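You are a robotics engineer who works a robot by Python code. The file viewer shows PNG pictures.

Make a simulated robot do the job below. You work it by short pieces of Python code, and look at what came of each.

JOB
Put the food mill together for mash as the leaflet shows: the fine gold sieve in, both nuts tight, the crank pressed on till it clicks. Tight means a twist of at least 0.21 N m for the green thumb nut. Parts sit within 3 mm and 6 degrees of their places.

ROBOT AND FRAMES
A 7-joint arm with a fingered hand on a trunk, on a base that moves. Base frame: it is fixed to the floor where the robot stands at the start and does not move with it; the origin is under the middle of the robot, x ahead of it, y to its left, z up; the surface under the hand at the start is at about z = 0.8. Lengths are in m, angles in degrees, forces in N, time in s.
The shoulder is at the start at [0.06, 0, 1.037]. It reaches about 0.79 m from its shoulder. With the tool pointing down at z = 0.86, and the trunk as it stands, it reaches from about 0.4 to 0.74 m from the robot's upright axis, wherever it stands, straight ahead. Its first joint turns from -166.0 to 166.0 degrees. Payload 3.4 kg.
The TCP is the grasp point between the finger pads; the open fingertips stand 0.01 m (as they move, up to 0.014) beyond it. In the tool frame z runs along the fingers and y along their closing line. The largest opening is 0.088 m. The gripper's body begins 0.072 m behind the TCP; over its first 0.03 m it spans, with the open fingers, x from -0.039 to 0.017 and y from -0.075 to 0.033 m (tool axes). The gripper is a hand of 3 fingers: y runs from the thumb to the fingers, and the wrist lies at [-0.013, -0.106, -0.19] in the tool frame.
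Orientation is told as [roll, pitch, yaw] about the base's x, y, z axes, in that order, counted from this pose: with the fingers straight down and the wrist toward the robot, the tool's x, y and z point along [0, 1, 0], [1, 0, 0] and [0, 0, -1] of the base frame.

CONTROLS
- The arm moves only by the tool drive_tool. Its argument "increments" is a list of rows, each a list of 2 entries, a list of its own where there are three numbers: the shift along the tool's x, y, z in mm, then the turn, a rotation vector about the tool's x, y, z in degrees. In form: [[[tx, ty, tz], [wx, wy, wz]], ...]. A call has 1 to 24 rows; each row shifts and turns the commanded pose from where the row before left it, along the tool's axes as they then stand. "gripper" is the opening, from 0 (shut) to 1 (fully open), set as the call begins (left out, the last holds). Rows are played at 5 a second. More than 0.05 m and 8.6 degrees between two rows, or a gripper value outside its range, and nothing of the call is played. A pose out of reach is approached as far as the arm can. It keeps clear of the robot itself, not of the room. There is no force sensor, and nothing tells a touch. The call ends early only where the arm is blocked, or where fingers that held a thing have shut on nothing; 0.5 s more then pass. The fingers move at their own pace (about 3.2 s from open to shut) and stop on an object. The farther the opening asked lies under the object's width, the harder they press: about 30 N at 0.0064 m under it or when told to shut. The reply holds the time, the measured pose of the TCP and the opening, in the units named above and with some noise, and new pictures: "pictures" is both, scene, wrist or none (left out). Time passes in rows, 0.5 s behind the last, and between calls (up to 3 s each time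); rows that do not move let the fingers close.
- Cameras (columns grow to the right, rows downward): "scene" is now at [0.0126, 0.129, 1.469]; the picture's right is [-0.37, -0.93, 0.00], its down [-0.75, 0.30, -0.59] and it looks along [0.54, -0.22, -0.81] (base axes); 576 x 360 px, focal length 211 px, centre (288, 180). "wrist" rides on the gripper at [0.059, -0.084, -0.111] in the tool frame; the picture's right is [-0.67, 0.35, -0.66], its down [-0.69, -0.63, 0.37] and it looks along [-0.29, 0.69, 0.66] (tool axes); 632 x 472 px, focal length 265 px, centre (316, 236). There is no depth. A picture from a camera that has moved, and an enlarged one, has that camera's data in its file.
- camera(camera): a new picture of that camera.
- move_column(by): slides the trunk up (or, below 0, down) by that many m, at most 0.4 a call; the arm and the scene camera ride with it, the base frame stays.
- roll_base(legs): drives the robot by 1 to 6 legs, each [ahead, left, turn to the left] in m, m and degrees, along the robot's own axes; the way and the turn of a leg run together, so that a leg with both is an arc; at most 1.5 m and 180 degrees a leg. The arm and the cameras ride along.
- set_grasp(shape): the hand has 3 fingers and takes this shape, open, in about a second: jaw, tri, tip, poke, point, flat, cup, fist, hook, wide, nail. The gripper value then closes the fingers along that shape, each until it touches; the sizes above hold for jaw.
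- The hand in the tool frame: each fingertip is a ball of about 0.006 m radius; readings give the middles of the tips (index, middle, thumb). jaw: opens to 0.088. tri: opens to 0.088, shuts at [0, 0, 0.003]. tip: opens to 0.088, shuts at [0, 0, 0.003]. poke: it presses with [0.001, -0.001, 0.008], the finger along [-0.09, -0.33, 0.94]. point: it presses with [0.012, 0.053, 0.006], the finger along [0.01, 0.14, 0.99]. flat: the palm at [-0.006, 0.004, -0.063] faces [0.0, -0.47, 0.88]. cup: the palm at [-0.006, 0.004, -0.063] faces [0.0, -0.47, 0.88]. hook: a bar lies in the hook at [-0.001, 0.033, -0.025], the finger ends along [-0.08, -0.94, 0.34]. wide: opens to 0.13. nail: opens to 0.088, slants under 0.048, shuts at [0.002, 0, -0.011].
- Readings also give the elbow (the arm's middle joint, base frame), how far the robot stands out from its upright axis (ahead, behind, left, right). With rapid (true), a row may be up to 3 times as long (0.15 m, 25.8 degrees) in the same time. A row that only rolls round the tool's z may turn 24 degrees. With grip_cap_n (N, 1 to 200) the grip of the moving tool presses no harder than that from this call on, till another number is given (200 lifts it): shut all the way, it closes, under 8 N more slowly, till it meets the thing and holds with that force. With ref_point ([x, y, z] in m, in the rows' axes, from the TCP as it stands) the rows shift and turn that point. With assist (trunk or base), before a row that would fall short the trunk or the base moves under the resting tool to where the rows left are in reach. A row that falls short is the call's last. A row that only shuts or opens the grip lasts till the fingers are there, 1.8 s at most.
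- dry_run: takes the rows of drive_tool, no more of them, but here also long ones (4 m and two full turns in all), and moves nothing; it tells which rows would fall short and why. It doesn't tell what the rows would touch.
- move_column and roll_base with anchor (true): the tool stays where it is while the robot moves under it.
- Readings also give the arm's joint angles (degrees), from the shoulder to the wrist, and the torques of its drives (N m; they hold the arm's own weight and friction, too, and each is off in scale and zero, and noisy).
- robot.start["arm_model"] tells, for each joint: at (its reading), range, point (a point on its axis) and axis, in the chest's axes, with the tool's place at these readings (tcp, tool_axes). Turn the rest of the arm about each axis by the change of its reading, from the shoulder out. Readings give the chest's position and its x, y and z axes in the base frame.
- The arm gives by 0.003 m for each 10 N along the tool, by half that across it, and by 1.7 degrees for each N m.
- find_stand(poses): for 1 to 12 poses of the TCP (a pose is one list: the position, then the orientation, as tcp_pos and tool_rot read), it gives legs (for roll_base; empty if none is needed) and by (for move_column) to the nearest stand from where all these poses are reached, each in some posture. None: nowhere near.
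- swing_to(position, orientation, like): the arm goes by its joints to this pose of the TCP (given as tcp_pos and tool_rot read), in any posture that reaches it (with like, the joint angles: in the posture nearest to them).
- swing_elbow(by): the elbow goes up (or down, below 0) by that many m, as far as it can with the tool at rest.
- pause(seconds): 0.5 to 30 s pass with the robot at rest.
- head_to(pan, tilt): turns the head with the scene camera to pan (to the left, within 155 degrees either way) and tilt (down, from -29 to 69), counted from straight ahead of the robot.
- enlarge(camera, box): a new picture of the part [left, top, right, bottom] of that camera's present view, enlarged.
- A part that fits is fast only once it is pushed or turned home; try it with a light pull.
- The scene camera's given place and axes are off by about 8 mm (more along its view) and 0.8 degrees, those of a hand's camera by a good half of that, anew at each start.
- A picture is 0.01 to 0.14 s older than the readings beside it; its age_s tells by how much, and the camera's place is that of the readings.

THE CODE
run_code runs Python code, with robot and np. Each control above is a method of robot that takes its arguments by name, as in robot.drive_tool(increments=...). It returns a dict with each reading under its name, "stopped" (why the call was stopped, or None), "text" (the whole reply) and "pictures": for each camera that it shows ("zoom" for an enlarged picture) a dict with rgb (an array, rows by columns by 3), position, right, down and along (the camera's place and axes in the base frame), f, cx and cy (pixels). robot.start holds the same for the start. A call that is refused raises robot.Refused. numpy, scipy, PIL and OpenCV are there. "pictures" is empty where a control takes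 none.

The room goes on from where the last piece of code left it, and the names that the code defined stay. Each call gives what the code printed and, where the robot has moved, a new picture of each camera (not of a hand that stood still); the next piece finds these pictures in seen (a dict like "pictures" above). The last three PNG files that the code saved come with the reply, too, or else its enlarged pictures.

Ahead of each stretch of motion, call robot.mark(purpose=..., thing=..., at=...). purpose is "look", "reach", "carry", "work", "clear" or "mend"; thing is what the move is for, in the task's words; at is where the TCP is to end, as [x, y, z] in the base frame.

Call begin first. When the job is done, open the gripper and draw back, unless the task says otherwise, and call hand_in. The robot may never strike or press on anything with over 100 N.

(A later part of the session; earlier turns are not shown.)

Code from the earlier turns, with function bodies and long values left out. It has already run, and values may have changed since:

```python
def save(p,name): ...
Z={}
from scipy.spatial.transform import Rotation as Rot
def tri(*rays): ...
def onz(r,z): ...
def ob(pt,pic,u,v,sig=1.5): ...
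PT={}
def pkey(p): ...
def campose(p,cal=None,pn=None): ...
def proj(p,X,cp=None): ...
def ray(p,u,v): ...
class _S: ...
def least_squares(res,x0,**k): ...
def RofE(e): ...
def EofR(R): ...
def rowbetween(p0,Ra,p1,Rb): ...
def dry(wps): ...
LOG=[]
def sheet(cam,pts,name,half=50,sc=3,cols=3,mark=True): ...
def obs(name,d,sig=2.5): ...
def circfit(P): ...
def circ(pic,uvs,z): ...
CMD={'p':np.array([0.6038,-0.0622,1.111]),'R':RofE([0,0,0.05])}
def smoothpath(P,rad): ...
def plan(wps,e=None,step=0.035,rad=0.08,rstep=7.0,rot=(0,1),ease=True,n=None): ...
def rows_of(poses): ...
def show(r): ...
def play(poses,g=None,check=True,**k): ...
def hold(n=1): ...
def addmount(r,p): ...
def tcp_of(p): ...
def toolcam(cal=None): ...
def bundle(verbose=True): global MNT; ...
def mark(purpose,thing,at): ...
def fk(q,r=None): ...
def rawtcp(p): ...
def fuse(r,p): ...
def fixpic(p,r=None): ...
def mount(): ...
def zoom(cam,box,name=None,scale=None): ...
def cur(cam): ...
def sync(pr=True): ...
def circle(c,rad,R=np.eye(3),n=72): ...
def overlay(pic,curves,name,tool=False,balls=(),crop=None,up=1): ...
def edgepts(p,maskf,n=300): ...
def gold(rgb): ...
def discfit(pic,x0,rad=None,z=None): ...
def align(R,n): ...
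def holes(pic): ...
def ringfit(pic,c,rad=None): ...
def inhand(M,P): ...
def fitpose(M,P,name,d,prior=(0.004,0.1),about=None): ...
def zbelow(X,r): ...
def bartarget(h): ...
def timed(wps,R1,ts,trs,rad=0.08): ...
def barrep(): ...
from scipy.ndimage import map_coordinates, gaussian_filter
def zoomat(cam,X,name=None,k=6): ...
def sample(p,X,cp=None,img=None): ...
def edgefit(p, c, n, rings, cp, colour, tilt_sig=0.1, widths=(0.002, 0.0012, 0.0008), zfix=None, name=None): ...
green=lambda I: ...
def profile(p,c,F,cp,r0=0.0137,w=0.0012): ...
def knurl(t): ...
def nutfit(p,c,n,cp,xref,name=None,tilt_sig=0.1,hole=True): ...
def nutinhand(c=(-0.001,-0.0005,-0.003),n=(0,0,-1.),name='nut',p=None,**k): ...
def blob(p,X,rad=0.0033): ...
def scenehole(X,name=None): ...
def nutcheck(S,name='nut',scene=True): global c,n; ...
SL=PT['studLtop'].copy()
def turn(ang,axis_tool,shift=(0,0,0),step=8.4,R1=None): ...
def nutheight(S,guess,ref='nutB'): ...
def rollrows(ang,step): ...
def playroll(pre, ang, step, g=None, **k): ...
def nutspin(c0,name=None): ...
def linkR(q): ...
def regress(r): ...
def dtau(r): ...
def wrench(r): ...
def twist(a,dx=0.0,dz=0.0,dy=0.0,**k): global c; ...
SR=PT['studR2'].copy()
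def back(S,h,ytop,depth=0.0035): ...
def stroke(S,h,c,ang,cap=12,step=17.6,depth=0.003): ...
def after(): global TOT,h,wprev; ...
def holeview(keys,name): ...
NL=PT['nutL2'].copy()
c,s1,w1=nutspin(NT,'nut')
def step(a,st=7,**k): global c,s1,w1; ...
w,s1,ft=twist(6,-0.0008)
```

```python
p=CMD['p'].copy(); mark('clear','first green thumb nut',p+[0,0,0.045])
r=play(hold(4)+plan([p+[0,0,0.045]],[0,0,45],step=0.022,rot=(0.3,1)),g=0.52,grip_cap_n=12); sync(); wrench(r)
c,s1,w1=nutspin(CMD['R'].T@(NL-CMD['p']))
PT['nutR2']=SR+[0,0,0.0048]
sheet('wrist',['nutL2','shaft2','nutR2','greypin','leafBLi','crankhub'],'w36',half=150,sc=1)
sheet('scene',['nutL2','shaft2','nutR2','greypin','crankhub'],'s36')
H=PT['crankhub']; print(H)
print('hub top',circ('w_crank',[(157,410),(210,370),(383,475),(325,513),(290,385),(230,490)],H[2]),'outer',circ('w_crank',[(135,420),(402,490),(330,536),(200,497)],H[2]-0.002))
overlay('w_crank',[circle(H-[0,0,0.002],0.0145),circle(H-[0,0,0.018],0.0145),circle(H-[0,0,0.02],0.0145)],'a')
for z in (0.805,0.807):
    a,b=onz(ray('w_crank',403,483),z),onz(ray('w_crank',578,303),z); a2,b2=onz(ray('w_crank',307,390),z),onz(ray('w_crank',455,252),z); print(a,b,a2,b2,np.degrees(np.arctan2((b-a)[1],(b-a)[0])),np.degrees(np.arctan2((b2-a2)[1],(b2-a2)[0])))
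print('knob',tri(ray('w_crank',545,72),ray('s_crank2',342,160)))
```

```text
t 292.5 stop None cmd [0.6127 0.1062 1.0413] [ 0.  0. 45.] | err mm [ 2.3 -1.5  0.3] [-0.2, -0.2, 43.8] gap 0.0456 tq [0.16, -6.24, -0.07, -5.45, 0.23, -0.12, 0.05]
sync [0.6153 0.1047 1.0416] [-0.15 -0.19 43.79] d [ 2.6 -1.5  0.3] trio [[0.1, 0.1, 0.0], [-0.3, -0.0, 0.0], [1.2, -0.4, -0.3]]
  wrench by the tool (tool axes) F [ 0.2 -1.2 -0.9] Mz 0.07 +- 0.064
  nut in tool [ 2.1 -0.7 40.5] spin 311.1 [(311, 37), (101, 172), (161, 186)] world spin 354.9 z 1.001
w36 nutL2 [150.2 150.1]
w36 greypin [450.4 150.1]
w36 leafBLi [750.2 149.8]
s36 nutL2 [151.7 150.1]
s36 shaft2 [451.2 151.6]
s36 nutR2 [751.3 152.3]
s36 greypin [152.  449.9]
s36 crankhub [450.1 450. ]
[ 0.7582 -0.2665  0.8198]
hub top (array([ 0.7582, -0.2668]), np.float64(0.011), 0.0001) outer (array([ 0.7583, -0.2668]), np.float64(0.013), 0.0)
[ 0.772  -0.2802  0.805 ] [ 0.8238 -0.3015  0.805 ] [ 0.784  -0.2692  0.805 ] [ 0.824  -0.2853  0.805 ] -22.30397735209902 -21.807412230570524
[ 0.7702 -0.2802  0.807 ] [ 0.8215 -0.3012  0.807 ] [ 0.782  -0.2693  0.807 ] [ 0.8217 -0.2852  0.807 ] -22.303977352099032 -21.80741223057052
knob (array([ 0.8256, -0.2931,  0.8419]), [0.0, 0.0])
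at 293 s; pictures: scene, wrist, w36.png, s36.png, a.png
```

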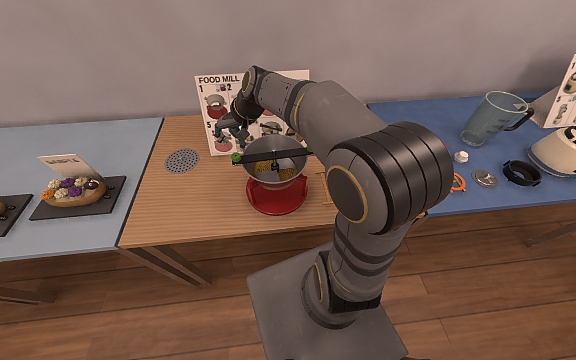

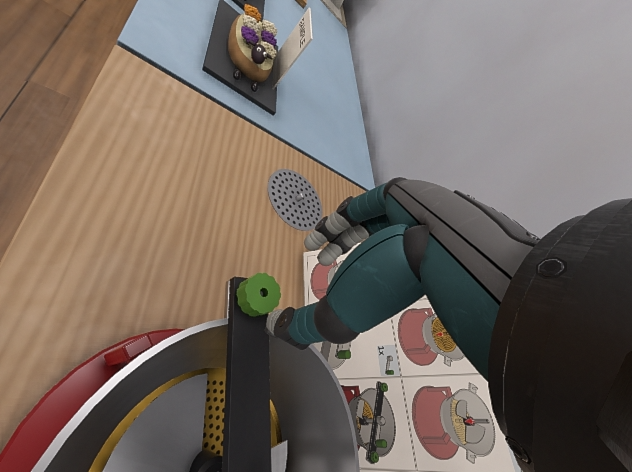

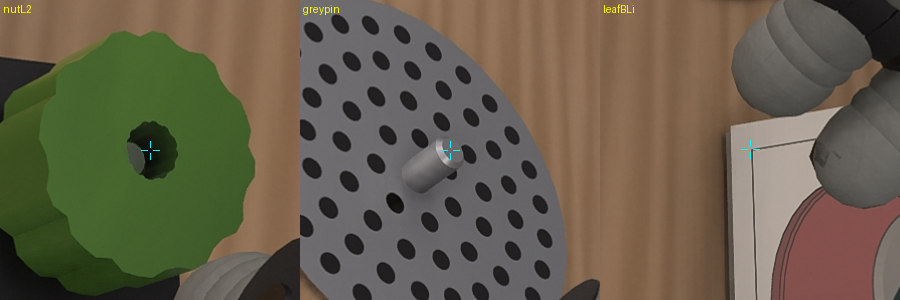

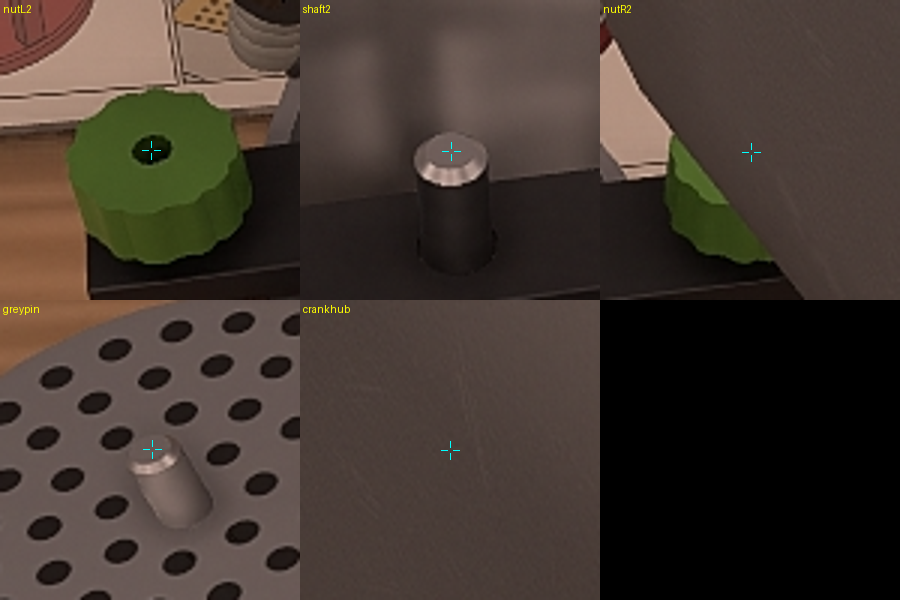

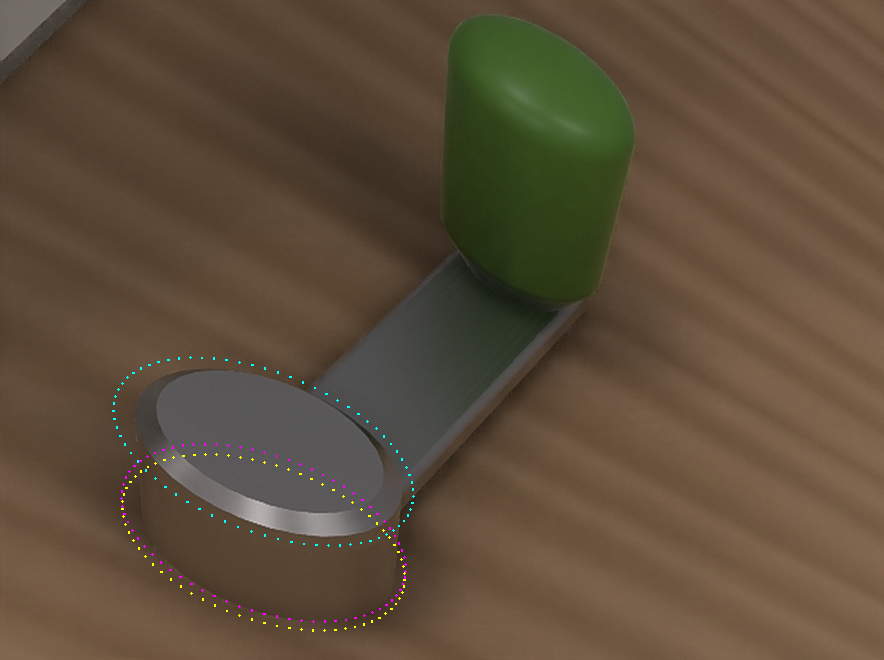

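```python
T2K={LOG[int(k[3:])-1]['time']:k for k in Z if k.startswith('w_n') and k[3:].isdigit()}
def studdepth(t,S):
    k=T2K[t]; p=Z[k]; r=LOG[int(k[3:])-1]; P,R=r['fused']; cp=toolcam(); up=R.T@np.array([0,0,1.])
    c0=R.T@(S-P)
    if abs(c0[2])<0.012 and np.hypot(c0[0],c0[1])>0.004: c0=np.array([0,0,c0[2]])
    c_,n_,s_,alt=nutfit(p,c0,up,cp,np.array([0,1.,0]),tilt_sig=1e-4,hole=False)
    v=c_-cp[0]; dn=-(v@up); v=v+dn*up; hz=np.linalg.norm(v); v/=hz; w=np.cross(up,v)
    g=np.linspace(-.0030,-.0003,271); ws=np.linspace(-.0005,.0005,11); RT=0.0021
    X=c_+(g[None,:]-(RT-np.sqrt(RT**2-ws**2))[:,None])[...,None]*v+ws[:,None,None]*w
    I=gaussian_filter((sample(p,X,cp).sum(-1)).mean(0),3); G=-np.gradient(I); j=G[10:-10].argmax()+10; sl=slice(max(0,j-14),j+15); ww=np.maximum(G[sl]-0.3*G[j],0); e=(g[sl]*ww).sum()/ww.sum()
    depth=(RT-e)*dn/(hz+e); return depth*1e3,(s_+EofR(R)[2])%360,alt[0][1]
res={'L':[],'R':[]}
for t in sorted(T2K):
    if t<145 or t in (157.0,167.7,178.5,179.8,188.6,187.4) or 200<t<259: continue
    side='R' if 200<t<281 else 'L'; S=PT['nutR2'] if side=='R' else (NL if t>180 else np.array([0.6184,0.1034,1.0007]) if t>168 else np.array([0.62,0.1015,1.0007]) if t>157 else SL+[0,0,.0054])
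    d,w,q=studdepth(t,S)
    if side=='L': rot=0 if t<157 else 1.7 if t<167 else 2.3 if t<178 else 4.1 if t<188 else 3.9; togo=(w-rot-(354.9-3.9)+20)%360-20
    else: togo=(w-163.4+20)%360-20
    res[side].append(d-togo/360); print(side,t,'gap',LOG[int(T2K[t][3:])-1]['finger_gap'],'depth',round(d,3),'to go',round(togo),'final',round(d-togo/360,3),q)
for s in res: print(s,np.median(res[s]),np.mean(res[s]),np.std(res[s]))
```

```text
L 145.4 gap 0.0185 depth 5.166 to go 134 final 4.794 61
L 150.9 gap 0.0386 depth 5.138 to go 134 final 4.766 93
L 160.3 gap 0.044 depth 4.979 to go 15 final 4.937 50
L 162.0 gap 0.0189 depth 4.844 to go 15 final 4.803 39
L 163.3 gap 0.0162 depth 4.846 to go 14 final 4.806 31
L 164.3 gap 0.0154 depth 4.838 to go 14 final 4.799 15
L 165.9 gap 0.0154 depth 4.815 to go 6 final 4.799 25
L 173.5 gap 0.0378 depth 4.964 to go 4 final 4.953 164
L 174.1 gap 0.0378 depth 4.976 to go 4 final 4.965 137
L 177.0 gap 0.0158 depth 4.825 to go 3 final 4.815 56
L 183.6 gap 0.0377 depth 4.959 to go 4 final 4.948 81
L 185.4 gap 0.0191 depth 4.817 to go 4 final 4.805 56
L 186.5 gap 0.0186 depth 4.82 to go 4 final 4.809 59
L 191.5 gap 0.0445 depth 4.991 to go 4 final 4.98 68
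R 259.4 gap 0.0201 depth 5.328 to go 187 final 4.808 17
R 261.5 gap 0.0193 depth 5.095 to go 108 final 4.796 28
R 268.1 gap 0.039 depth 5.105 to go 107 final 4.807 76
R 271.8 gap 0.0213 depth 4.954 to go 55 final 4.803 47
R 273.3 gap 0.0217 depth 4.915 to go 38 final 4.81 65
R 274.2 gap 0.0192 depth 4.898 to go 32 final 4.81 57
R 275.1 gap 0.0186 depth 4.871 to go 22 final 4.81 78
R 276.2 gap 0.0182 depth 4.848 to go 13 final 4.811 59
R 277.3 gap 0.0182 depth 4.835 to go 5 final 4.82 57
R 278.1 gap 0.0182 depth 4.844 to go -1 final 4.846 70
R 279.8 gap 0.0403 depth 4.961 to go 0 final 4.961 124
L 283.1 gap 0.0397 depth 4.968 to go 4 final 4.957 72
L 284.0 gap 0.0397 depth 4.969 to go 4 final 4.959 76
L 285.4 gap 0.0214 depth 4.838 to go 4 final 4.827 60
L 287.5 gap 0.0159 depth 4.828 to go 3 final 4.818 53
L 288.3 gap 0.0164 depth 4.815 to go 3 final 4.806 38
L 289.3 gap 0.0164 depth 4.806 to go 1 final 4.803 39
L 292.5 gap 0.0456 depth 4.976 to go 0 final 4.976 38
L 4.815233470099705 4.8631160712827395 0.07675055707979887
R 4.8100528282454125 4.825575884209941 0.044492900676987406
at 293 s; pictures: none, as the robot has not moved
```

```python
print(CMD['p'], EofR(CMD['R']))
print({k:np.round(v,4) for k,v in PT.items()})
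r=robot.camera(camera='scene')
from PIL import Image
Image.fromarray(r['pictures']['scene']['rgb']).resize((1152,720)).save('s.png')
r=robot.camera(camera='wrist')
Image.fromarray(r['pictures']['wrist']['rgb']).save('w.png')
print(r['text'])
```

```text
[0.6153 0.1047 1.0416] [-0.149  -0.1937 43.7919]
{'barc1': array([ 0.4088, -0.1283,  0.8157]), 'barc2': array([ 0.4015, -0.1548,  0.8158]), 'barc3': array([ 0.6539, -0.1966,  0.8157]), 'barc4': array([ 0.6467, -0.223 ,  0.8157]), 'barfar': array([ 0.6377, -0.206 ,  0.8157]), 'barnear': array([ 0.4183, -0.1452,  0.8157]), 'bladetip1': array([ 0.5455, -0.3222,  0.8217]), 'bladetip2': array([ 0.6402, -0.3516,  0.8031]), 'greypin': array([0.8654, 0.3117, 0.8213]), 'leafBL': array([0.8448, 0.1949, 0.8052]), 'leafBLi': array([0.845 , 0.1854, 0.8112]), 'nutA': array([0.5731, 0.195 , 0.8168]), 'nutB': array([0.7325, 0.1549, 0.8167]), 'sievepin': array([0.6427, 0.3027, 0.8214]), 'studLbase': array([0.6263, 0.0995, 0.9755]), 'studLtop': array([0.6263, 0.0995, 0.9958]), 'studRbase': array([ 0.5656, -0.1202,  0.9756]), 'studRtop': array([ 0.5656, -0.1201,  0.9957]), 'tabLcorner': array([0.6168, 0.1159, 0.9755]), 'tabRcorner': array([ 0.5493, -0.1295,  0.9755]), 'barmid': array([ 0.5279, -0.1758,  0.8157]), 'crankhub': array([ 0.7582, -0.2665,  0.8198]), 'bladetip3': array([ 0.5199, -0.4052,  0.8031]), 'shafttop': array([ 0.5799, -0.3781,  0.9001]), 'sievepin2': array([0.643 , 0.2886, 0.8213]), 'pin': array([ 0.596 , -0.0094,  0.9264]), 'bladetip4': array([ 0.6145, -0.435 ,  0.8217]), 'shaft': array([ 0.5967, -0.0101,  1.0051]), 'barL': array([0.6262, 0.0997, 0.9832]), 'barR': array([ 0.5656, -0.12  ,  0.9832]), 'h1': array([0.6258, 0.097 , 1.017 ]), 'h2': array([0.6281, 0.0994, 1.0129]), 'shaft2': array([ 0.5912, -0.0058,  1.0056]),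 'studR2': array([ 0.5675, -0.1177,  0.9959]), 'nutL2': array([0.6134, 0.1058, 1.0008]), 'h3': array([ 0.5671, -0.1197,  1.0209]), 'nutR2': array([ 0.5675, -0.1177,  1.0007])}
taken
at 293 s; pictures: s.png, w.png
```

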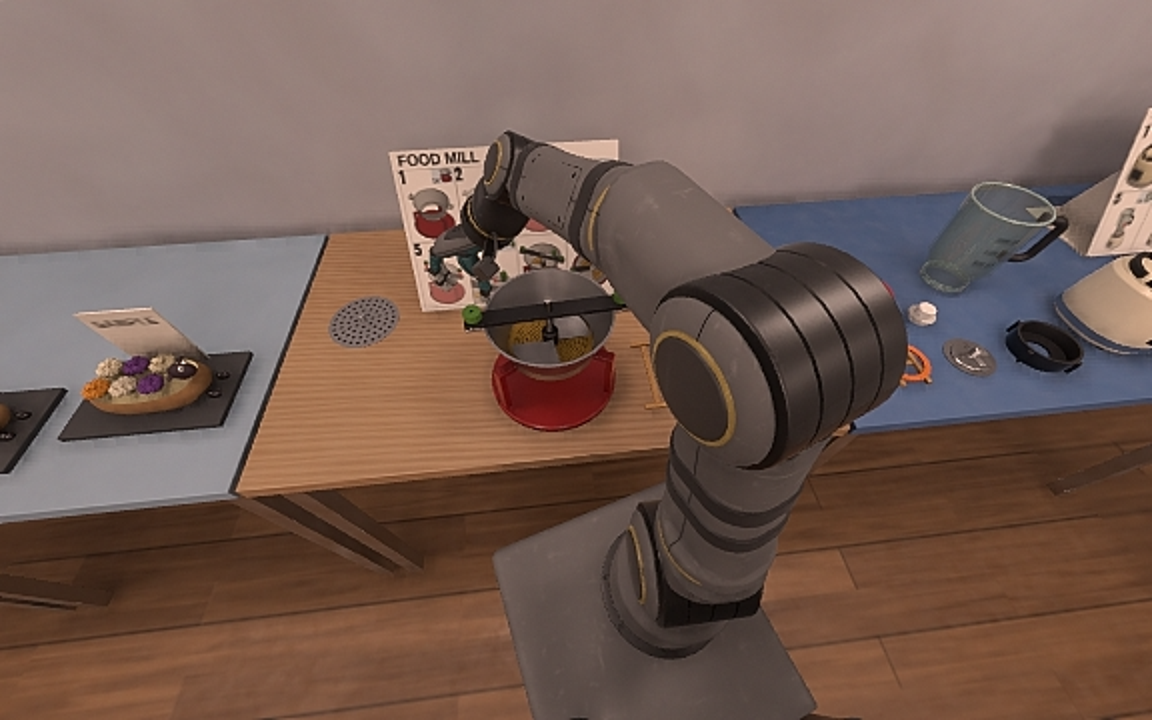

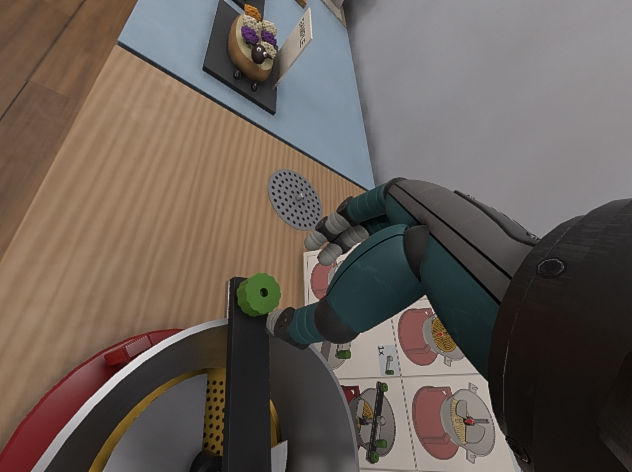

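```python
p=zoomat('scene',PT['shaft2'],'sh_a'); Image.fromarray(p['rgb'].astype(np.uint8)).resize((1152,720),Image.BICUBIC).save('a.png')
p=robot.enlarge(camera='wrist',box=[310,310,430,400])['pictures']['zoom']; Image.fromarray(p['rgb']).save('b.png')
print([k for k in Z.keys() if ':' not in k])
print(LOG[-1]['text'])
```

```text
['a', 'b', 'c', 's_sieve', 'w_sieve', 'w_nuts', 's_bowl', 'w_bowl', 'w_bar', 's_bar', 's_crank', 's_nut', 'w_blade', 'w_grey', 'w_studR', 'leaf', 's_bowl2', 's_crank2', 'w_bowl2', 's_blade', 's_sieve2', 'w_pin', 'w_disc', 'w_pin2', 'w_disc0', 'w_shut', 'w_disc1', 'w_disc2', 'w_disc3', 'w_seat', 's_seat', 'w_crank', 'w_blade2', 'w_blade3', 's_blade3', 's_blade4', 's_bar3', 's_bar4', 'w_nut0', 'w_nut031', 'w_nut32', 'w_nut33', 's_nut2', 'w_None33', 'w_None34', 's_h2', 'w_nut34', 's_nut3', 'w_nut35', 's_h35', 'w_nut36', 's_h36', 'w_nut37', 's_h37', 'w_nut38', 's_h38', 'w_nut39', 's_h39', 'w_nut40', 'w_nut41', 'w_n42', 'w_n43', 'w_n44', 'w_n45', 'w_n46', 'w_n47', 'w_n48', 'w_n49', 'w_n50', 'w_n51', 's_x1', 's_x2', 's_x3', 'w_n53', 's_x4', 'w_x4', 'w_n54', 'w_n55', 'w_n56', 'w_n57', 's_x5', 'w_n58', 'w_x5', 'w_n60', 'w_x6', 'w_n61', 'w_n62', 'w_n63', 's_x7', 'w_x7', 'w_n64', 'w_n66', 'w_n67', 's_g1', 'w_n68', 'w_n69', 'w_n70', 'w_n71', 'w_None72', 'w_nut073', 'w_nut74', 'w_None75', 'w_None76', 's_h76', 'w_None77', 's_h77', 'w_nut78', 's_h78', 'w_n79', 'w_n80', 'w_n81', 'w_n82', 'w_n83', 'w_n84', 'w_n85', 'w_n86', 'w_n87', 'w_n88', 'w_n89', 'w_n90', 'w_n91', 'w_n92', 'w_n93', 'w_n94', 'w_n95', 'w_n96', 'w_n97', 'w_n98', 'w_n99', 'w_n100', 'w_n101', 'w_n102', 'w_n103', 'w_n104', 'sh_a']
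time: 292.5
tcp_pos: [0.615, 0.1047, 1.0416]
tool_rot: [-0.2, -0.2, 43.8]
finger_gap: 0.0456
shape: jaw
fingertips: [[0.0055, 0.0282, 0.0032], [-0.0089, 0.0278, 0.0043], [-0.0001, -0.0297, 0.0023]]
joint angles: [15.0, 1.6, 20.6, 107.0, 31.0, 45.1, -55.4]
joint torques: [0.16, -6.24, -0.07, -5.45, 0.23, -0.12, 0.05]
elbow: [0.2432, -0.0095, 1.2962]
joints allow a turn about the tool's z of: [160.0, -100.0]
trunk travel left (down, up): [-0.511, 0.079]
robot x, y, heading: [0.1446, -0.0075, -0.1]
stands out: [0.525, 0.268, 0.247, 0.247]
chest position: [0.1423, -0.0097, 1.0371]
chest axes: [[1.0, 0.0, 0.0004], [0.0, 1.0, -0.0006], [-0.0004, 0.0006, 1.0]]
head pan, tilt: [-22.0, 54.2]
at 293 s; pictures: a.png, b.png
```

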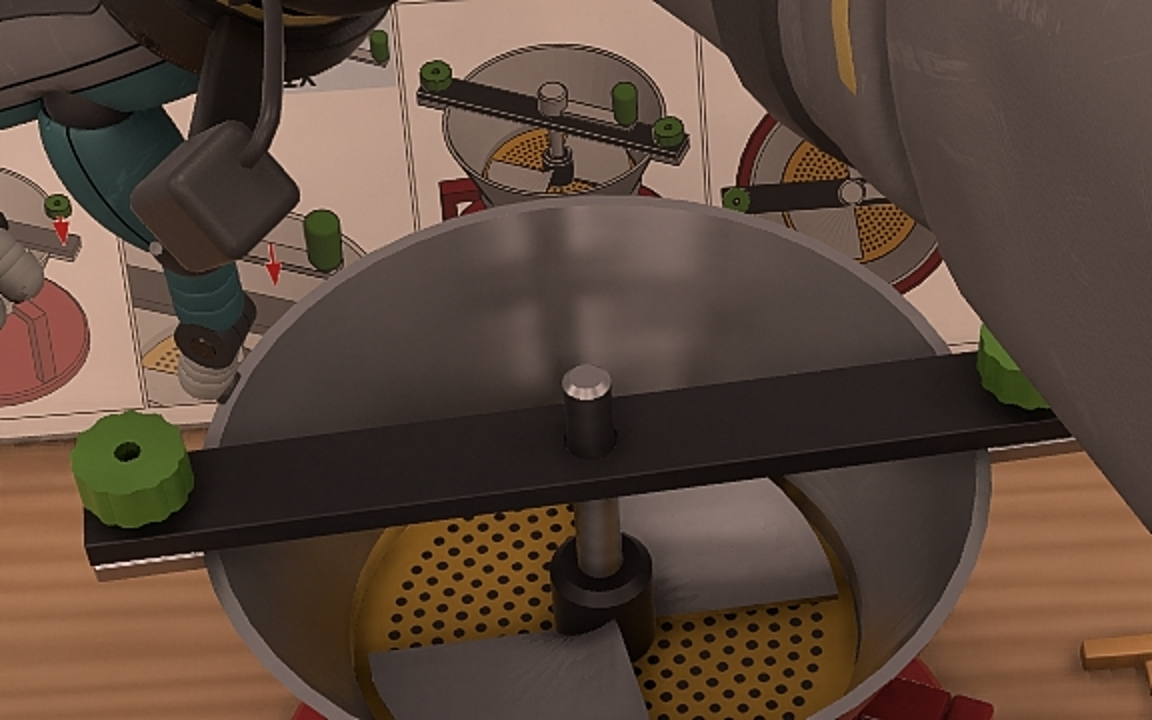

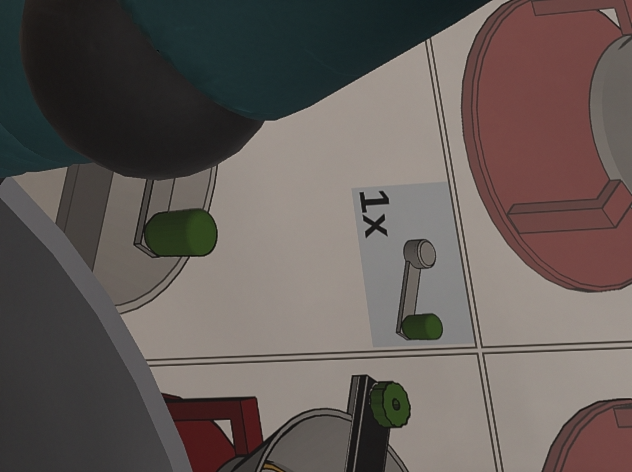

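```python
Image.fromarray(Z['s_crank2']['rgb'].astype(np.uint8)).resize((1152,720),Image.BICUBIC).save('a.png')
Image.fromarray(Z['w_crank']['rgb'].astype(np.uint8)).resize((1264,944),Image.BICUBIC).save('b.png')
Image.fromarray(Z['leaf']['rgb'].astype(np.uint8)).resize((1152,720),Image.BICUBIC).save('c.png')
hub=PT['crankhub']
ps=plan([np.array([0.615,0.09,1.075]),np.array([0.66,-0.24,1.075]),np.array([hub[0]-0.01,hub[1]-0.01,0.95]),hub+[0,0,0.055]],[0,0,-22],step=0.04,rad=0.08)
print(len(ps))
for p,R in ps: print(np.round(p,3),np.round(EofR(R),1))
print(robot.dry_run(increments=rows_of(ps))['text'])
```

```text
17
[0.616 0.098 1.052] [-0.1 -0.2 42.3]
[0.617 0.077 1.066] [-0.1 -0.2 39.4]
[0.622 0.04  1.074] [-0.1 -0.2 35. ]
[0.627 0.003 1.075] [-0.1 -0.2 30.6]
[ 0.632 -0.035  1.075] [-0.1 -0.2 26.2]
[ 0.637 -0.072  1.075] [-0.1 -0.2 21.9]
[ 0.642 -0.11   1.075] [-0.1 -0.1 17.5]
[ 0.647 -0.147  1.075] [-0.1 -0.1 13.1]
[ 0.654 -0.185  1.073] [-0.  -0.1  8.7]
[ 0.665 -0.219  1.063] [-0.  -0.1  4.3]
[ 0.683 -0.244  1.041] [-0.  -0.1 -0.1]
[ 0.704 -0.258  1.013] [-0.  -0.1 -4.5]
[ 0.723 -0.265  0.982] [-0.  -0.1 -8.8]
[ 0.739 -0.269  0.948] [ -0.   -0.  -13.2]
[ 0.751 -0.27   0.912] [ -0.   -0.  -17.6]
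[ 0.756 -0.268  0.887] [ -0.   -0.  -20.5]
[ 0.758 -0.267  0.875] [ -0.   0. -22.]
every row is in reach
fingertips at the last pose, as now bent (base frame): [[0.787, -0.271, 0.872], [0.781, -0.284, 0.871], [0.731, -0.254, 0.873]]
at 293 s; pictures: scene, wrist, a.png, b.png, c.png
```

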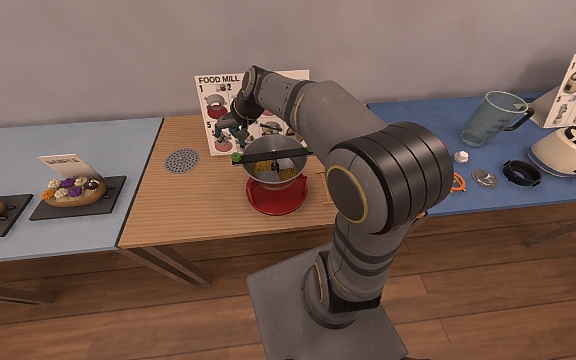

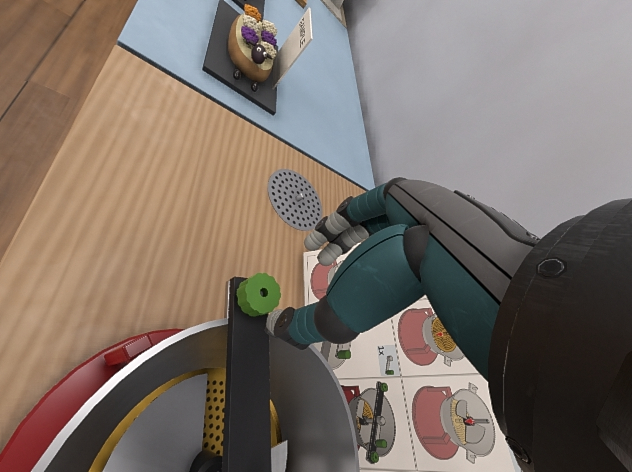

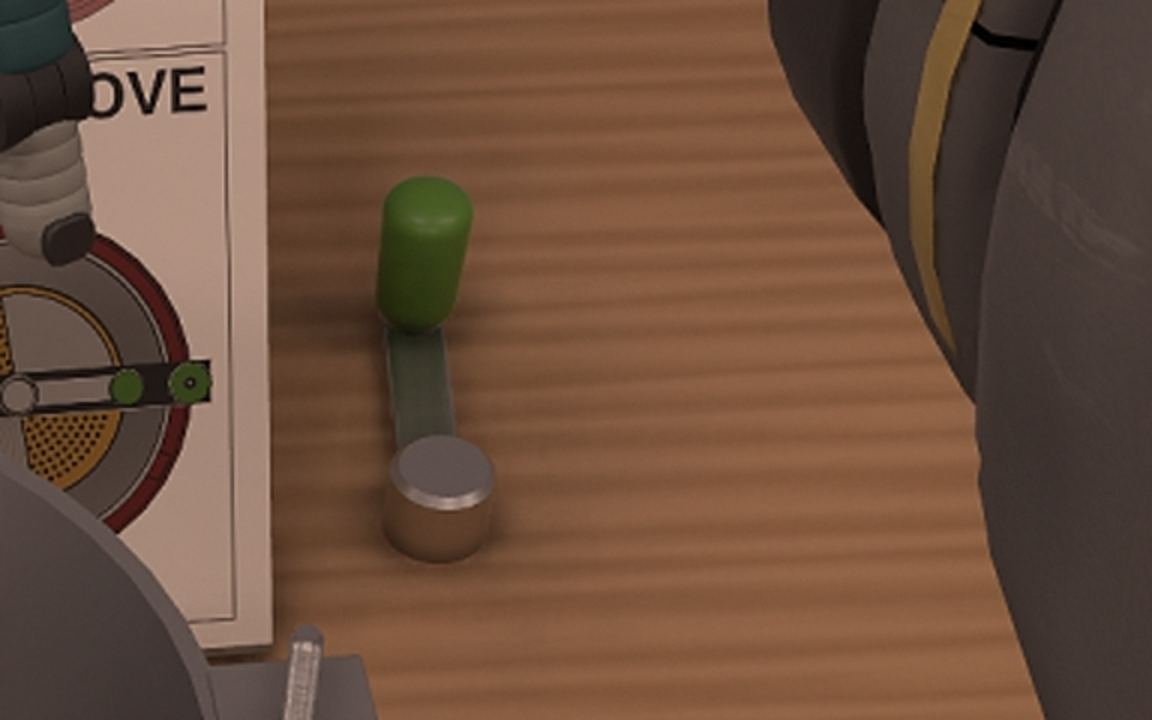

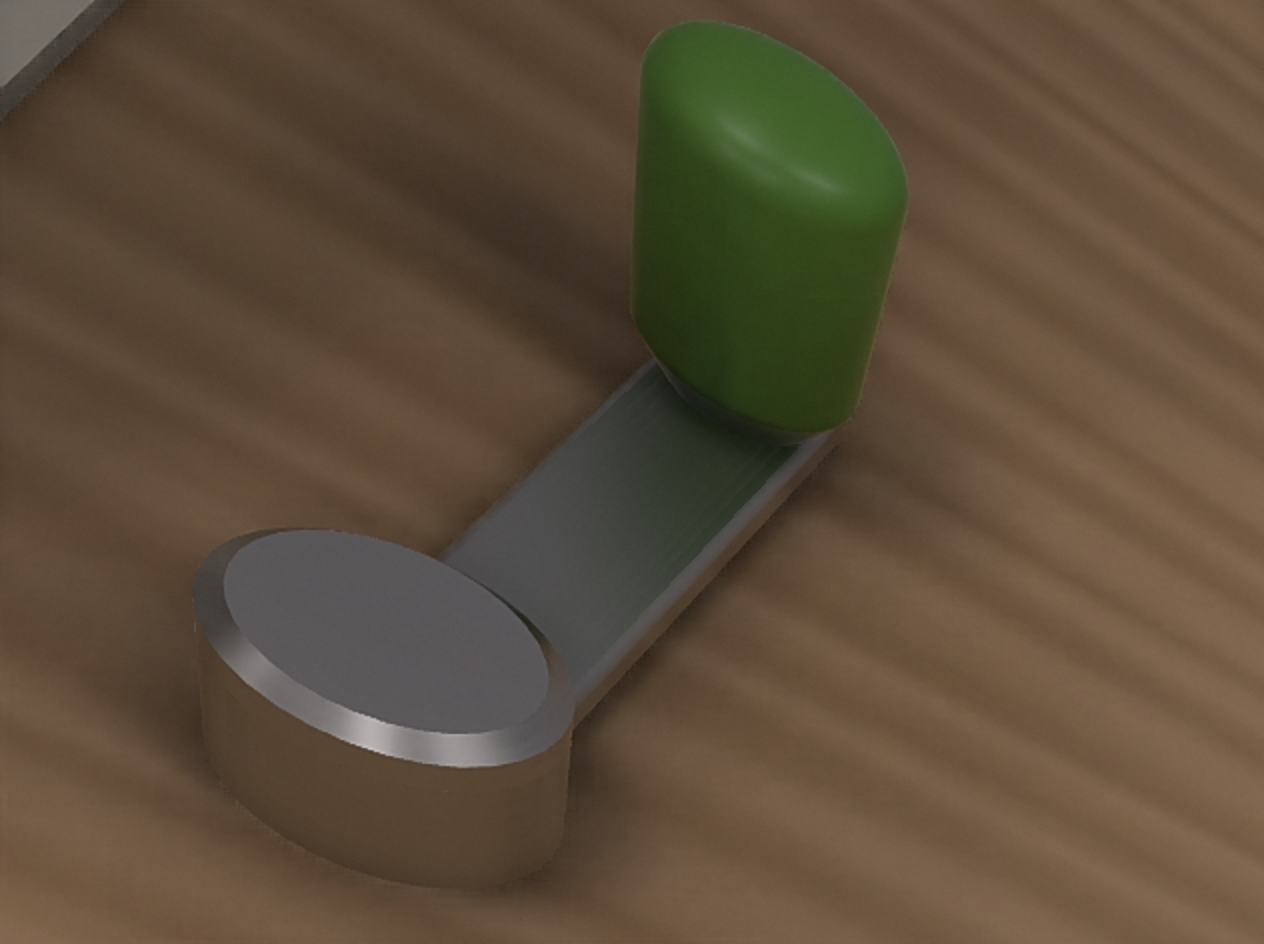

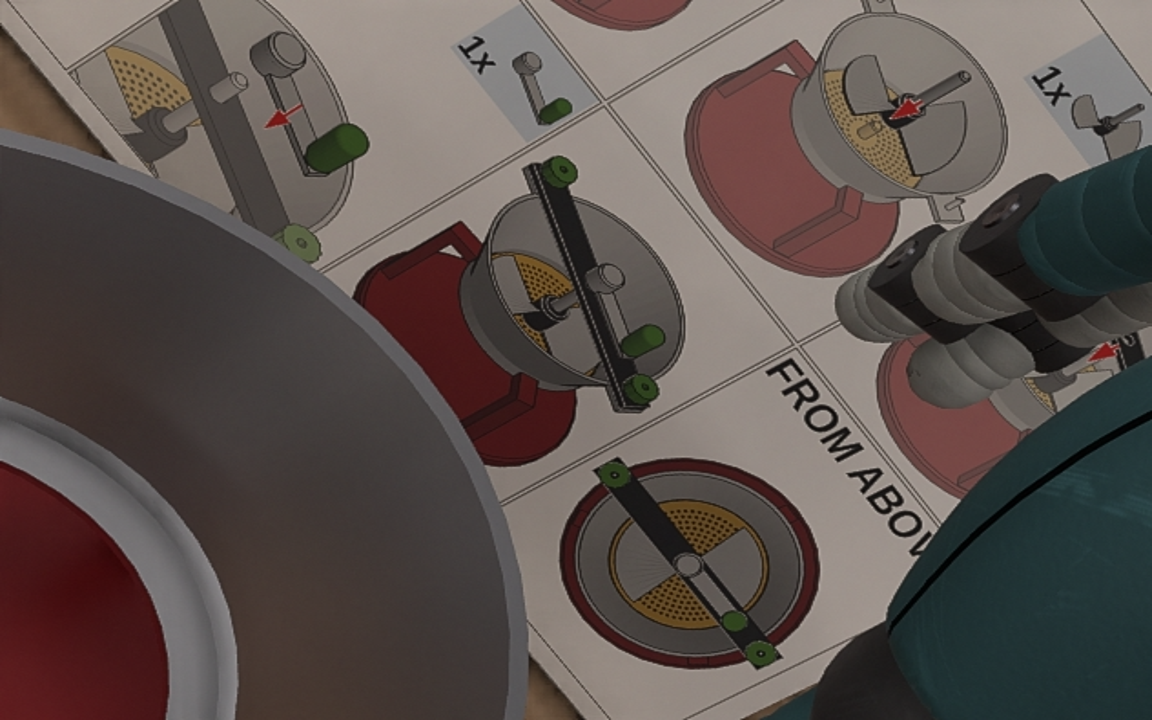

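```python
hub=PT['crankhub']
ps=plan([np.array([0.635,0.035,1.056]),np.array([0.71,-0.215,1.04]),np.array([hub[0]-0.003,hub[1],0.93]),hub+[0,0,0.038]],[0,0,-22],step=0.04,rad=0.08,rot=(0,0.9))
print(len(ps))
mark('reach','crank',hub+[0,0,-0.004])
r=play(ps)
print(r['text'])
sheet('wrist',['crankhub'],'c1',half=150,sc=1,cols=1)
sheet('scene',['crankhub','shaft2','nutL2','nutR2'],'c1s',half=50,sc=3,cols=2)
```

```text
16
t 297.0 stop None cmd [ 0.7582 -0.2665  0.8578] [ -0.   0. -22.] | err mm [ 0.   0.9 -0.9] [0.0, -0.1, -21.8] gap 0.0454 tq [-0.17, -12.73, -0.52, -4.82, 0.09, -0.49, 0.05]
time: 297.0
tcp_pos: [0.7582, -0.2656, 0.8569]
tool_rot: [0.0, -0.1, -21.8]
finger_gap: 0.0454
shape: jaw
fingertips: [[0.0055, 0.0282, 0.0032], [-0.0089, 0.0278, 0.0043], [-0.0001, -0.0297, 0.0023]]
joint angles: [22.4, 50.8, -6.8, 70.1, 18.5, 23.1, -17.8]
joint torques: [-0.17, -12.73, -0.52, -4.82, 0.09, -0.49, 0.05]
elbow: [0.4058, -0.0993, 1.174]
joints allow a turn about the tool's z of: [70.0, -50.0]
trunk travel left (down, up): [-0.511, 0.079]
robot x, y, heading: [0.1446, -0.0075, -0.1]
stands out: [0.668, 0.268, 0.247, 0.293]
chest position: [0.1427, -0.0103, 1.0368]
chest axes: [[1.0, 0.0, 0.0], [0.0, 1.0, -0.0001], [0.0, 0.0001, 1.0]]
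head pan, tilt: [-22.0, 54.2]
c1 crankhub [149.6 150. ]
c1s crankhub [149.5 150.2]
c1s shaft2 [452.3 150.4]
c1s nutL2 [152.3 452.2]
c1s nutR2 [450.  450.7]
at 297 s; pictures: scene, wrist, c1.png, c1s.png
```

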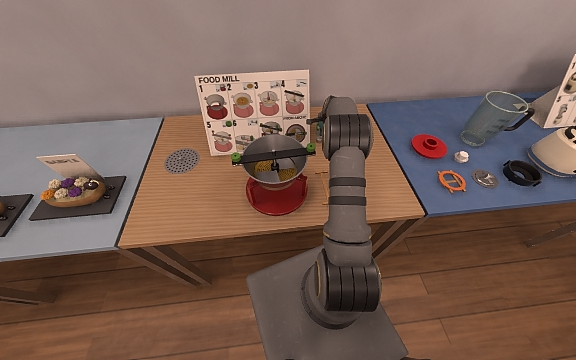

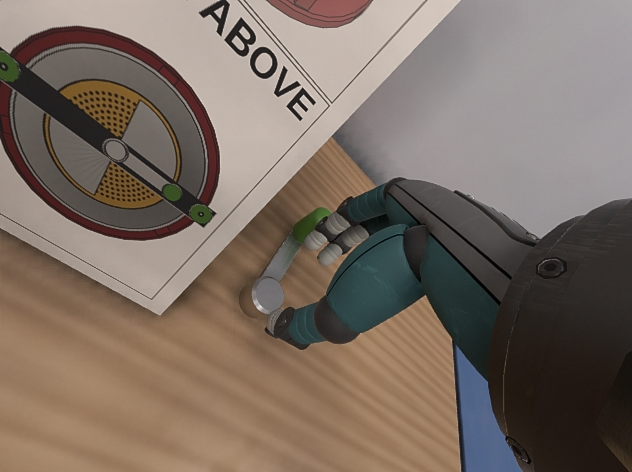

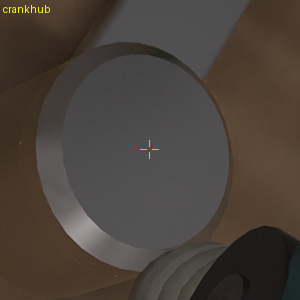

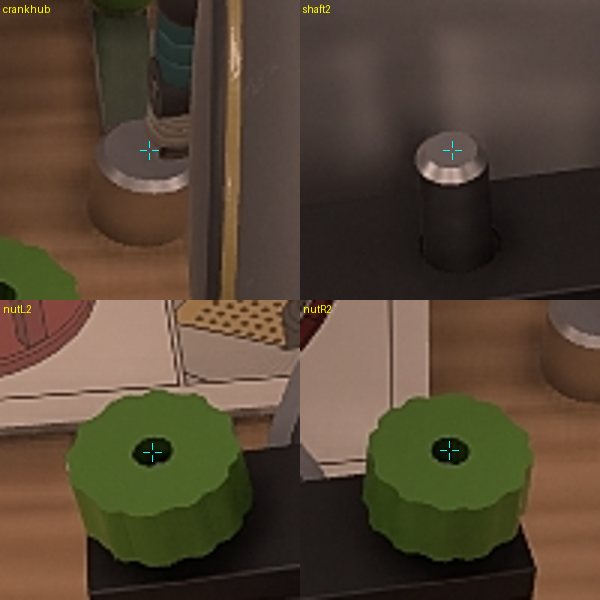

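```python
p=zoom('wrist',[220,170,420,320]); Image.fromarray(p['rgb'].astype(np.uint8)).resize((1264,944),Image.BICUBIC).save('a.png')
```

```text
at 297 s; pictures: a.png
```

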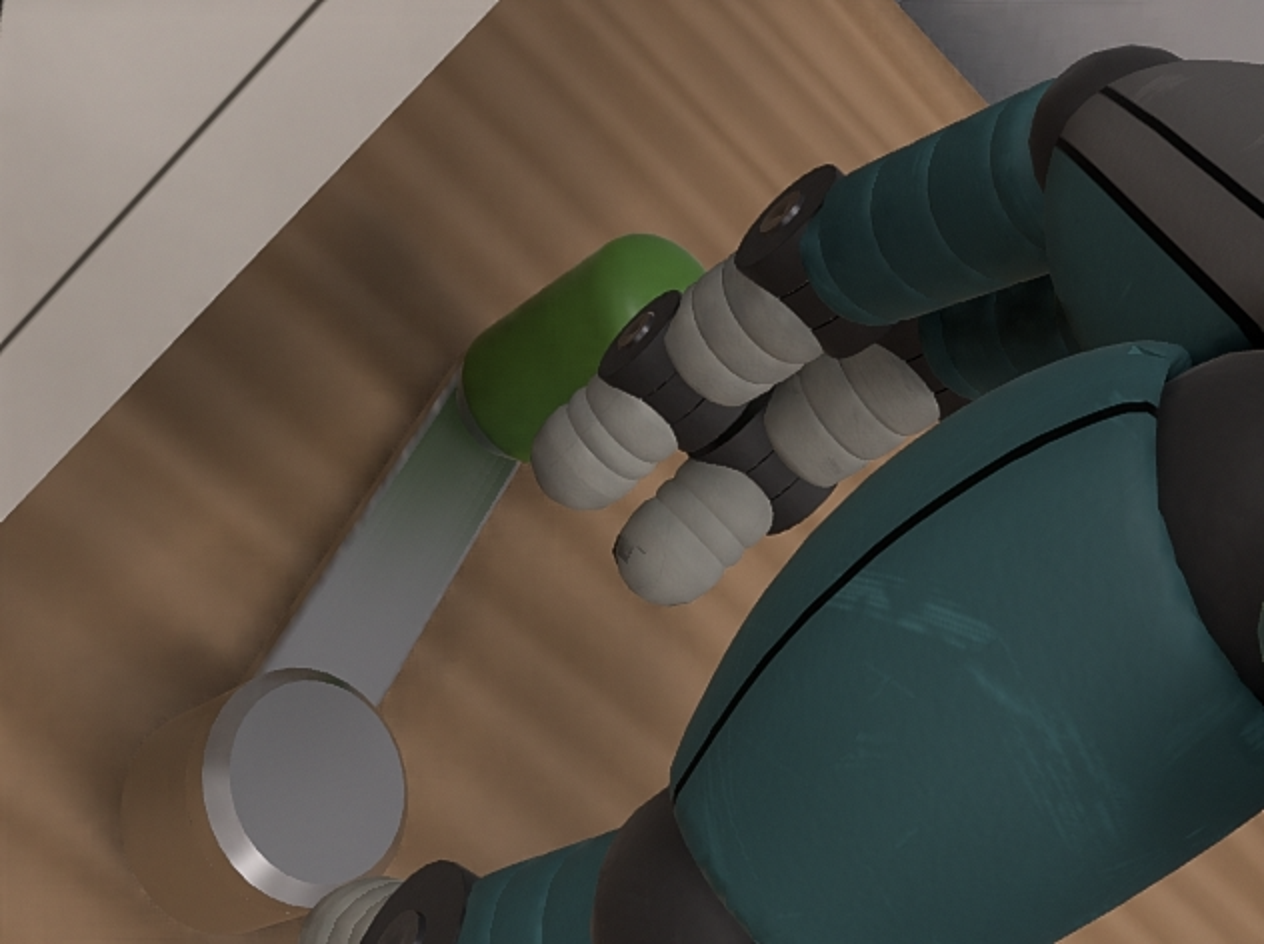

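```python
obs('c1',{'crankhub':(145,151)},1.5)
obs('c1s',{'shaft2':(452,150),'nutL2':(152,451),'nutR2':(450,451)},2.5)
bundle(['crankhub','shaft2','nutL2','nutR2'])
sync()
hub=PT['crankhub']
print('hub in tool',CMD['R'].T@(hub-CMD['p']))
p['sc']=2; Z['w_c1']=p
def crankcurves(c,Rk,H=0.0195,armt=0.005,w=0.008,L=0.072):
    # Rk columns: arm direction, left, up
    cs=[circle(c,0.011,Rk),circle(c-0.002*Rk[:,2],0.013,Rk),circle(c-H*Rk[:,2],0.013,Rk)]
    s=np.linspace(0.01,L,40)
    cs.append(np.vstack([c+np.c_[s,0*s+a,0*s-H+armt]@Rk.T for a in (-w,w)]))
    cs.append(np.vstack([circle(c+Rk@[L,0,z],0.011,Rk) for z in (-0.010,0.021)]))
    return cs
Rk=Rot.from_euler('z',-22,degrees=True).as_matrix()
overlay(p,crankcurves(hub,Rk),'a')
for uv in [(262,668),(455,372),(385,700),(518,463)]: print(uv,onz(ray(p,*uv),0.805)-hub)
```

```text
cost 40.2 280
{'scene': array([-0.0027,  0.0003,  0.014 ,  0.0058, -0.0049, -0.0035]), 'wrist': array([ 0.0018,  0.0032, -0.0059, -0.0027,  0.0045, -0.0032])} [0.0008 0.0009 0.0008 0.0011 0.001  0.0008 0.0004 0.0003 0.0005 0.0008
 0.0007 0.0006]
crankhub [ 0.7581 -0.2665  0.8198] [0.0006 0.0005 0.0009]
nutL2 [0.6134 0.1058 1.0008] [0.0004 0.0004 0.0007]
nutR2 [ 0.5673 -0.1176  1.0006] [0.6174 0.36   0.6995]
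shaft2 [ 0.5912 -0.0058  1.0055] [0.0005 0.0005 0.0008]
sync [ 0.7591 -0.2656  0.8573] [ -0.04  -0.05 -21.8 ] d [ 0.9  0.9 -0.5] trio [[0.5, 0.6, 0.0], [-0.9, 0.0, -0.4], [1.1, -0.2, -0.7]]
hub in tool [-0.0011 -0.0006  0.0375]
(262, 668) [ 0.0169  0.0014 -0.0148]
(455, 372) [ 0.0696 -0.0192 -0.0148]
(385, 700) [ 0.0187 -0.016  -0.0148]
(518, 463) [ 0.0603 -0.0319 -0.0148]
at 297 s; pictures: a.png
```

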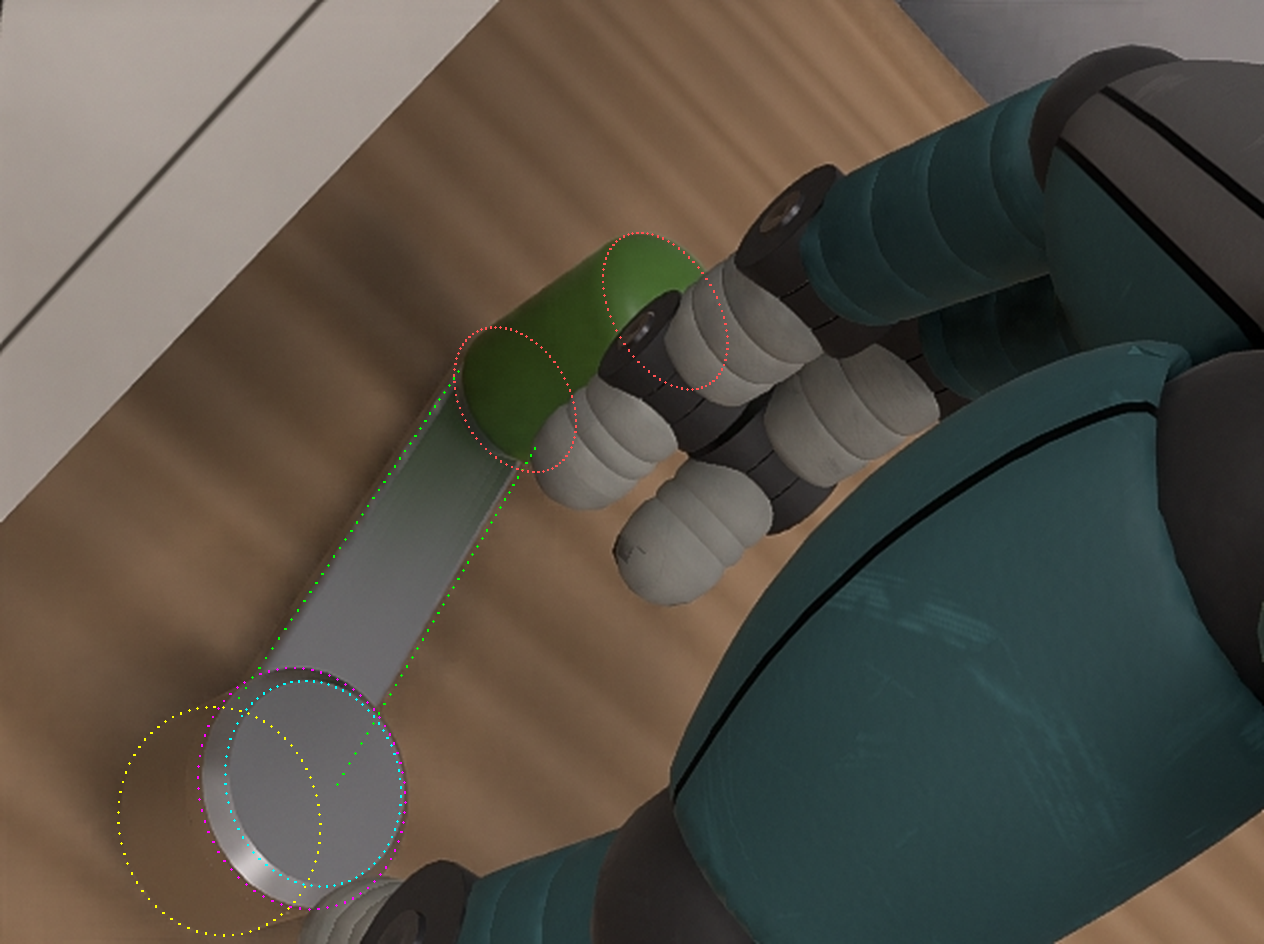

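```python
for q in LOG[::-1]:
    if 0.022<q['finger_gap']<0.028: print(q['finger_gap'],q['fingertips']); break
R1=RofE([0,0,-21.8]); tgt=hub-R1@np.array([-0.0004,-0.0002,0]); tgt[2]=0.8172
mark('reach','crank',tgt)
r=play(plan([tgt],R1,step=0.012))
sync(); print('hub in tool',CMD['R'].T@(hub-CMD['p']))
wrench(r)
p=zoom('wrist',[230,180,410,315]); p['sc']=2; Z['w_c2']=p
overlay(p,crankcurves(hub,Rk,armt=0.006),'a')
```

```text
0.0227 [[0.0046, 0.0165, 0.0033], [-0.009, 0.0153, 0.0026], [-0.0008, -0.0179, 0.0013]]
t 298.6 stop None cmd [ 0.7585 -0.2662  0.8172] [  0.    0.  -21.8] | err mm [-0.1 -0.7  2.1] [0.0, 0.0, -21.8] gap 0.0454 tq [0.36, -12.16, -0.09, -5.0, 0.11, -0.48, -0.03]
sync [ 0.7586 -0.2667  0.819 ] [ -0.01   0.02 -21.8 ] d [ 0.1 -0.6  1.8] trio [[0.2, 0.3, 0.0], [-0.2, -0.2, 0.3], [0.2, -0.8, -1.9]]
hub in tool [ 0.0001 -0.0005 -0.0007]
  wrench by the tool (tool axes) F [0.  0.9 0.7] Mz -0.059 +- 0.07
at 299 s; pictures: scene, wrist, a.png
```

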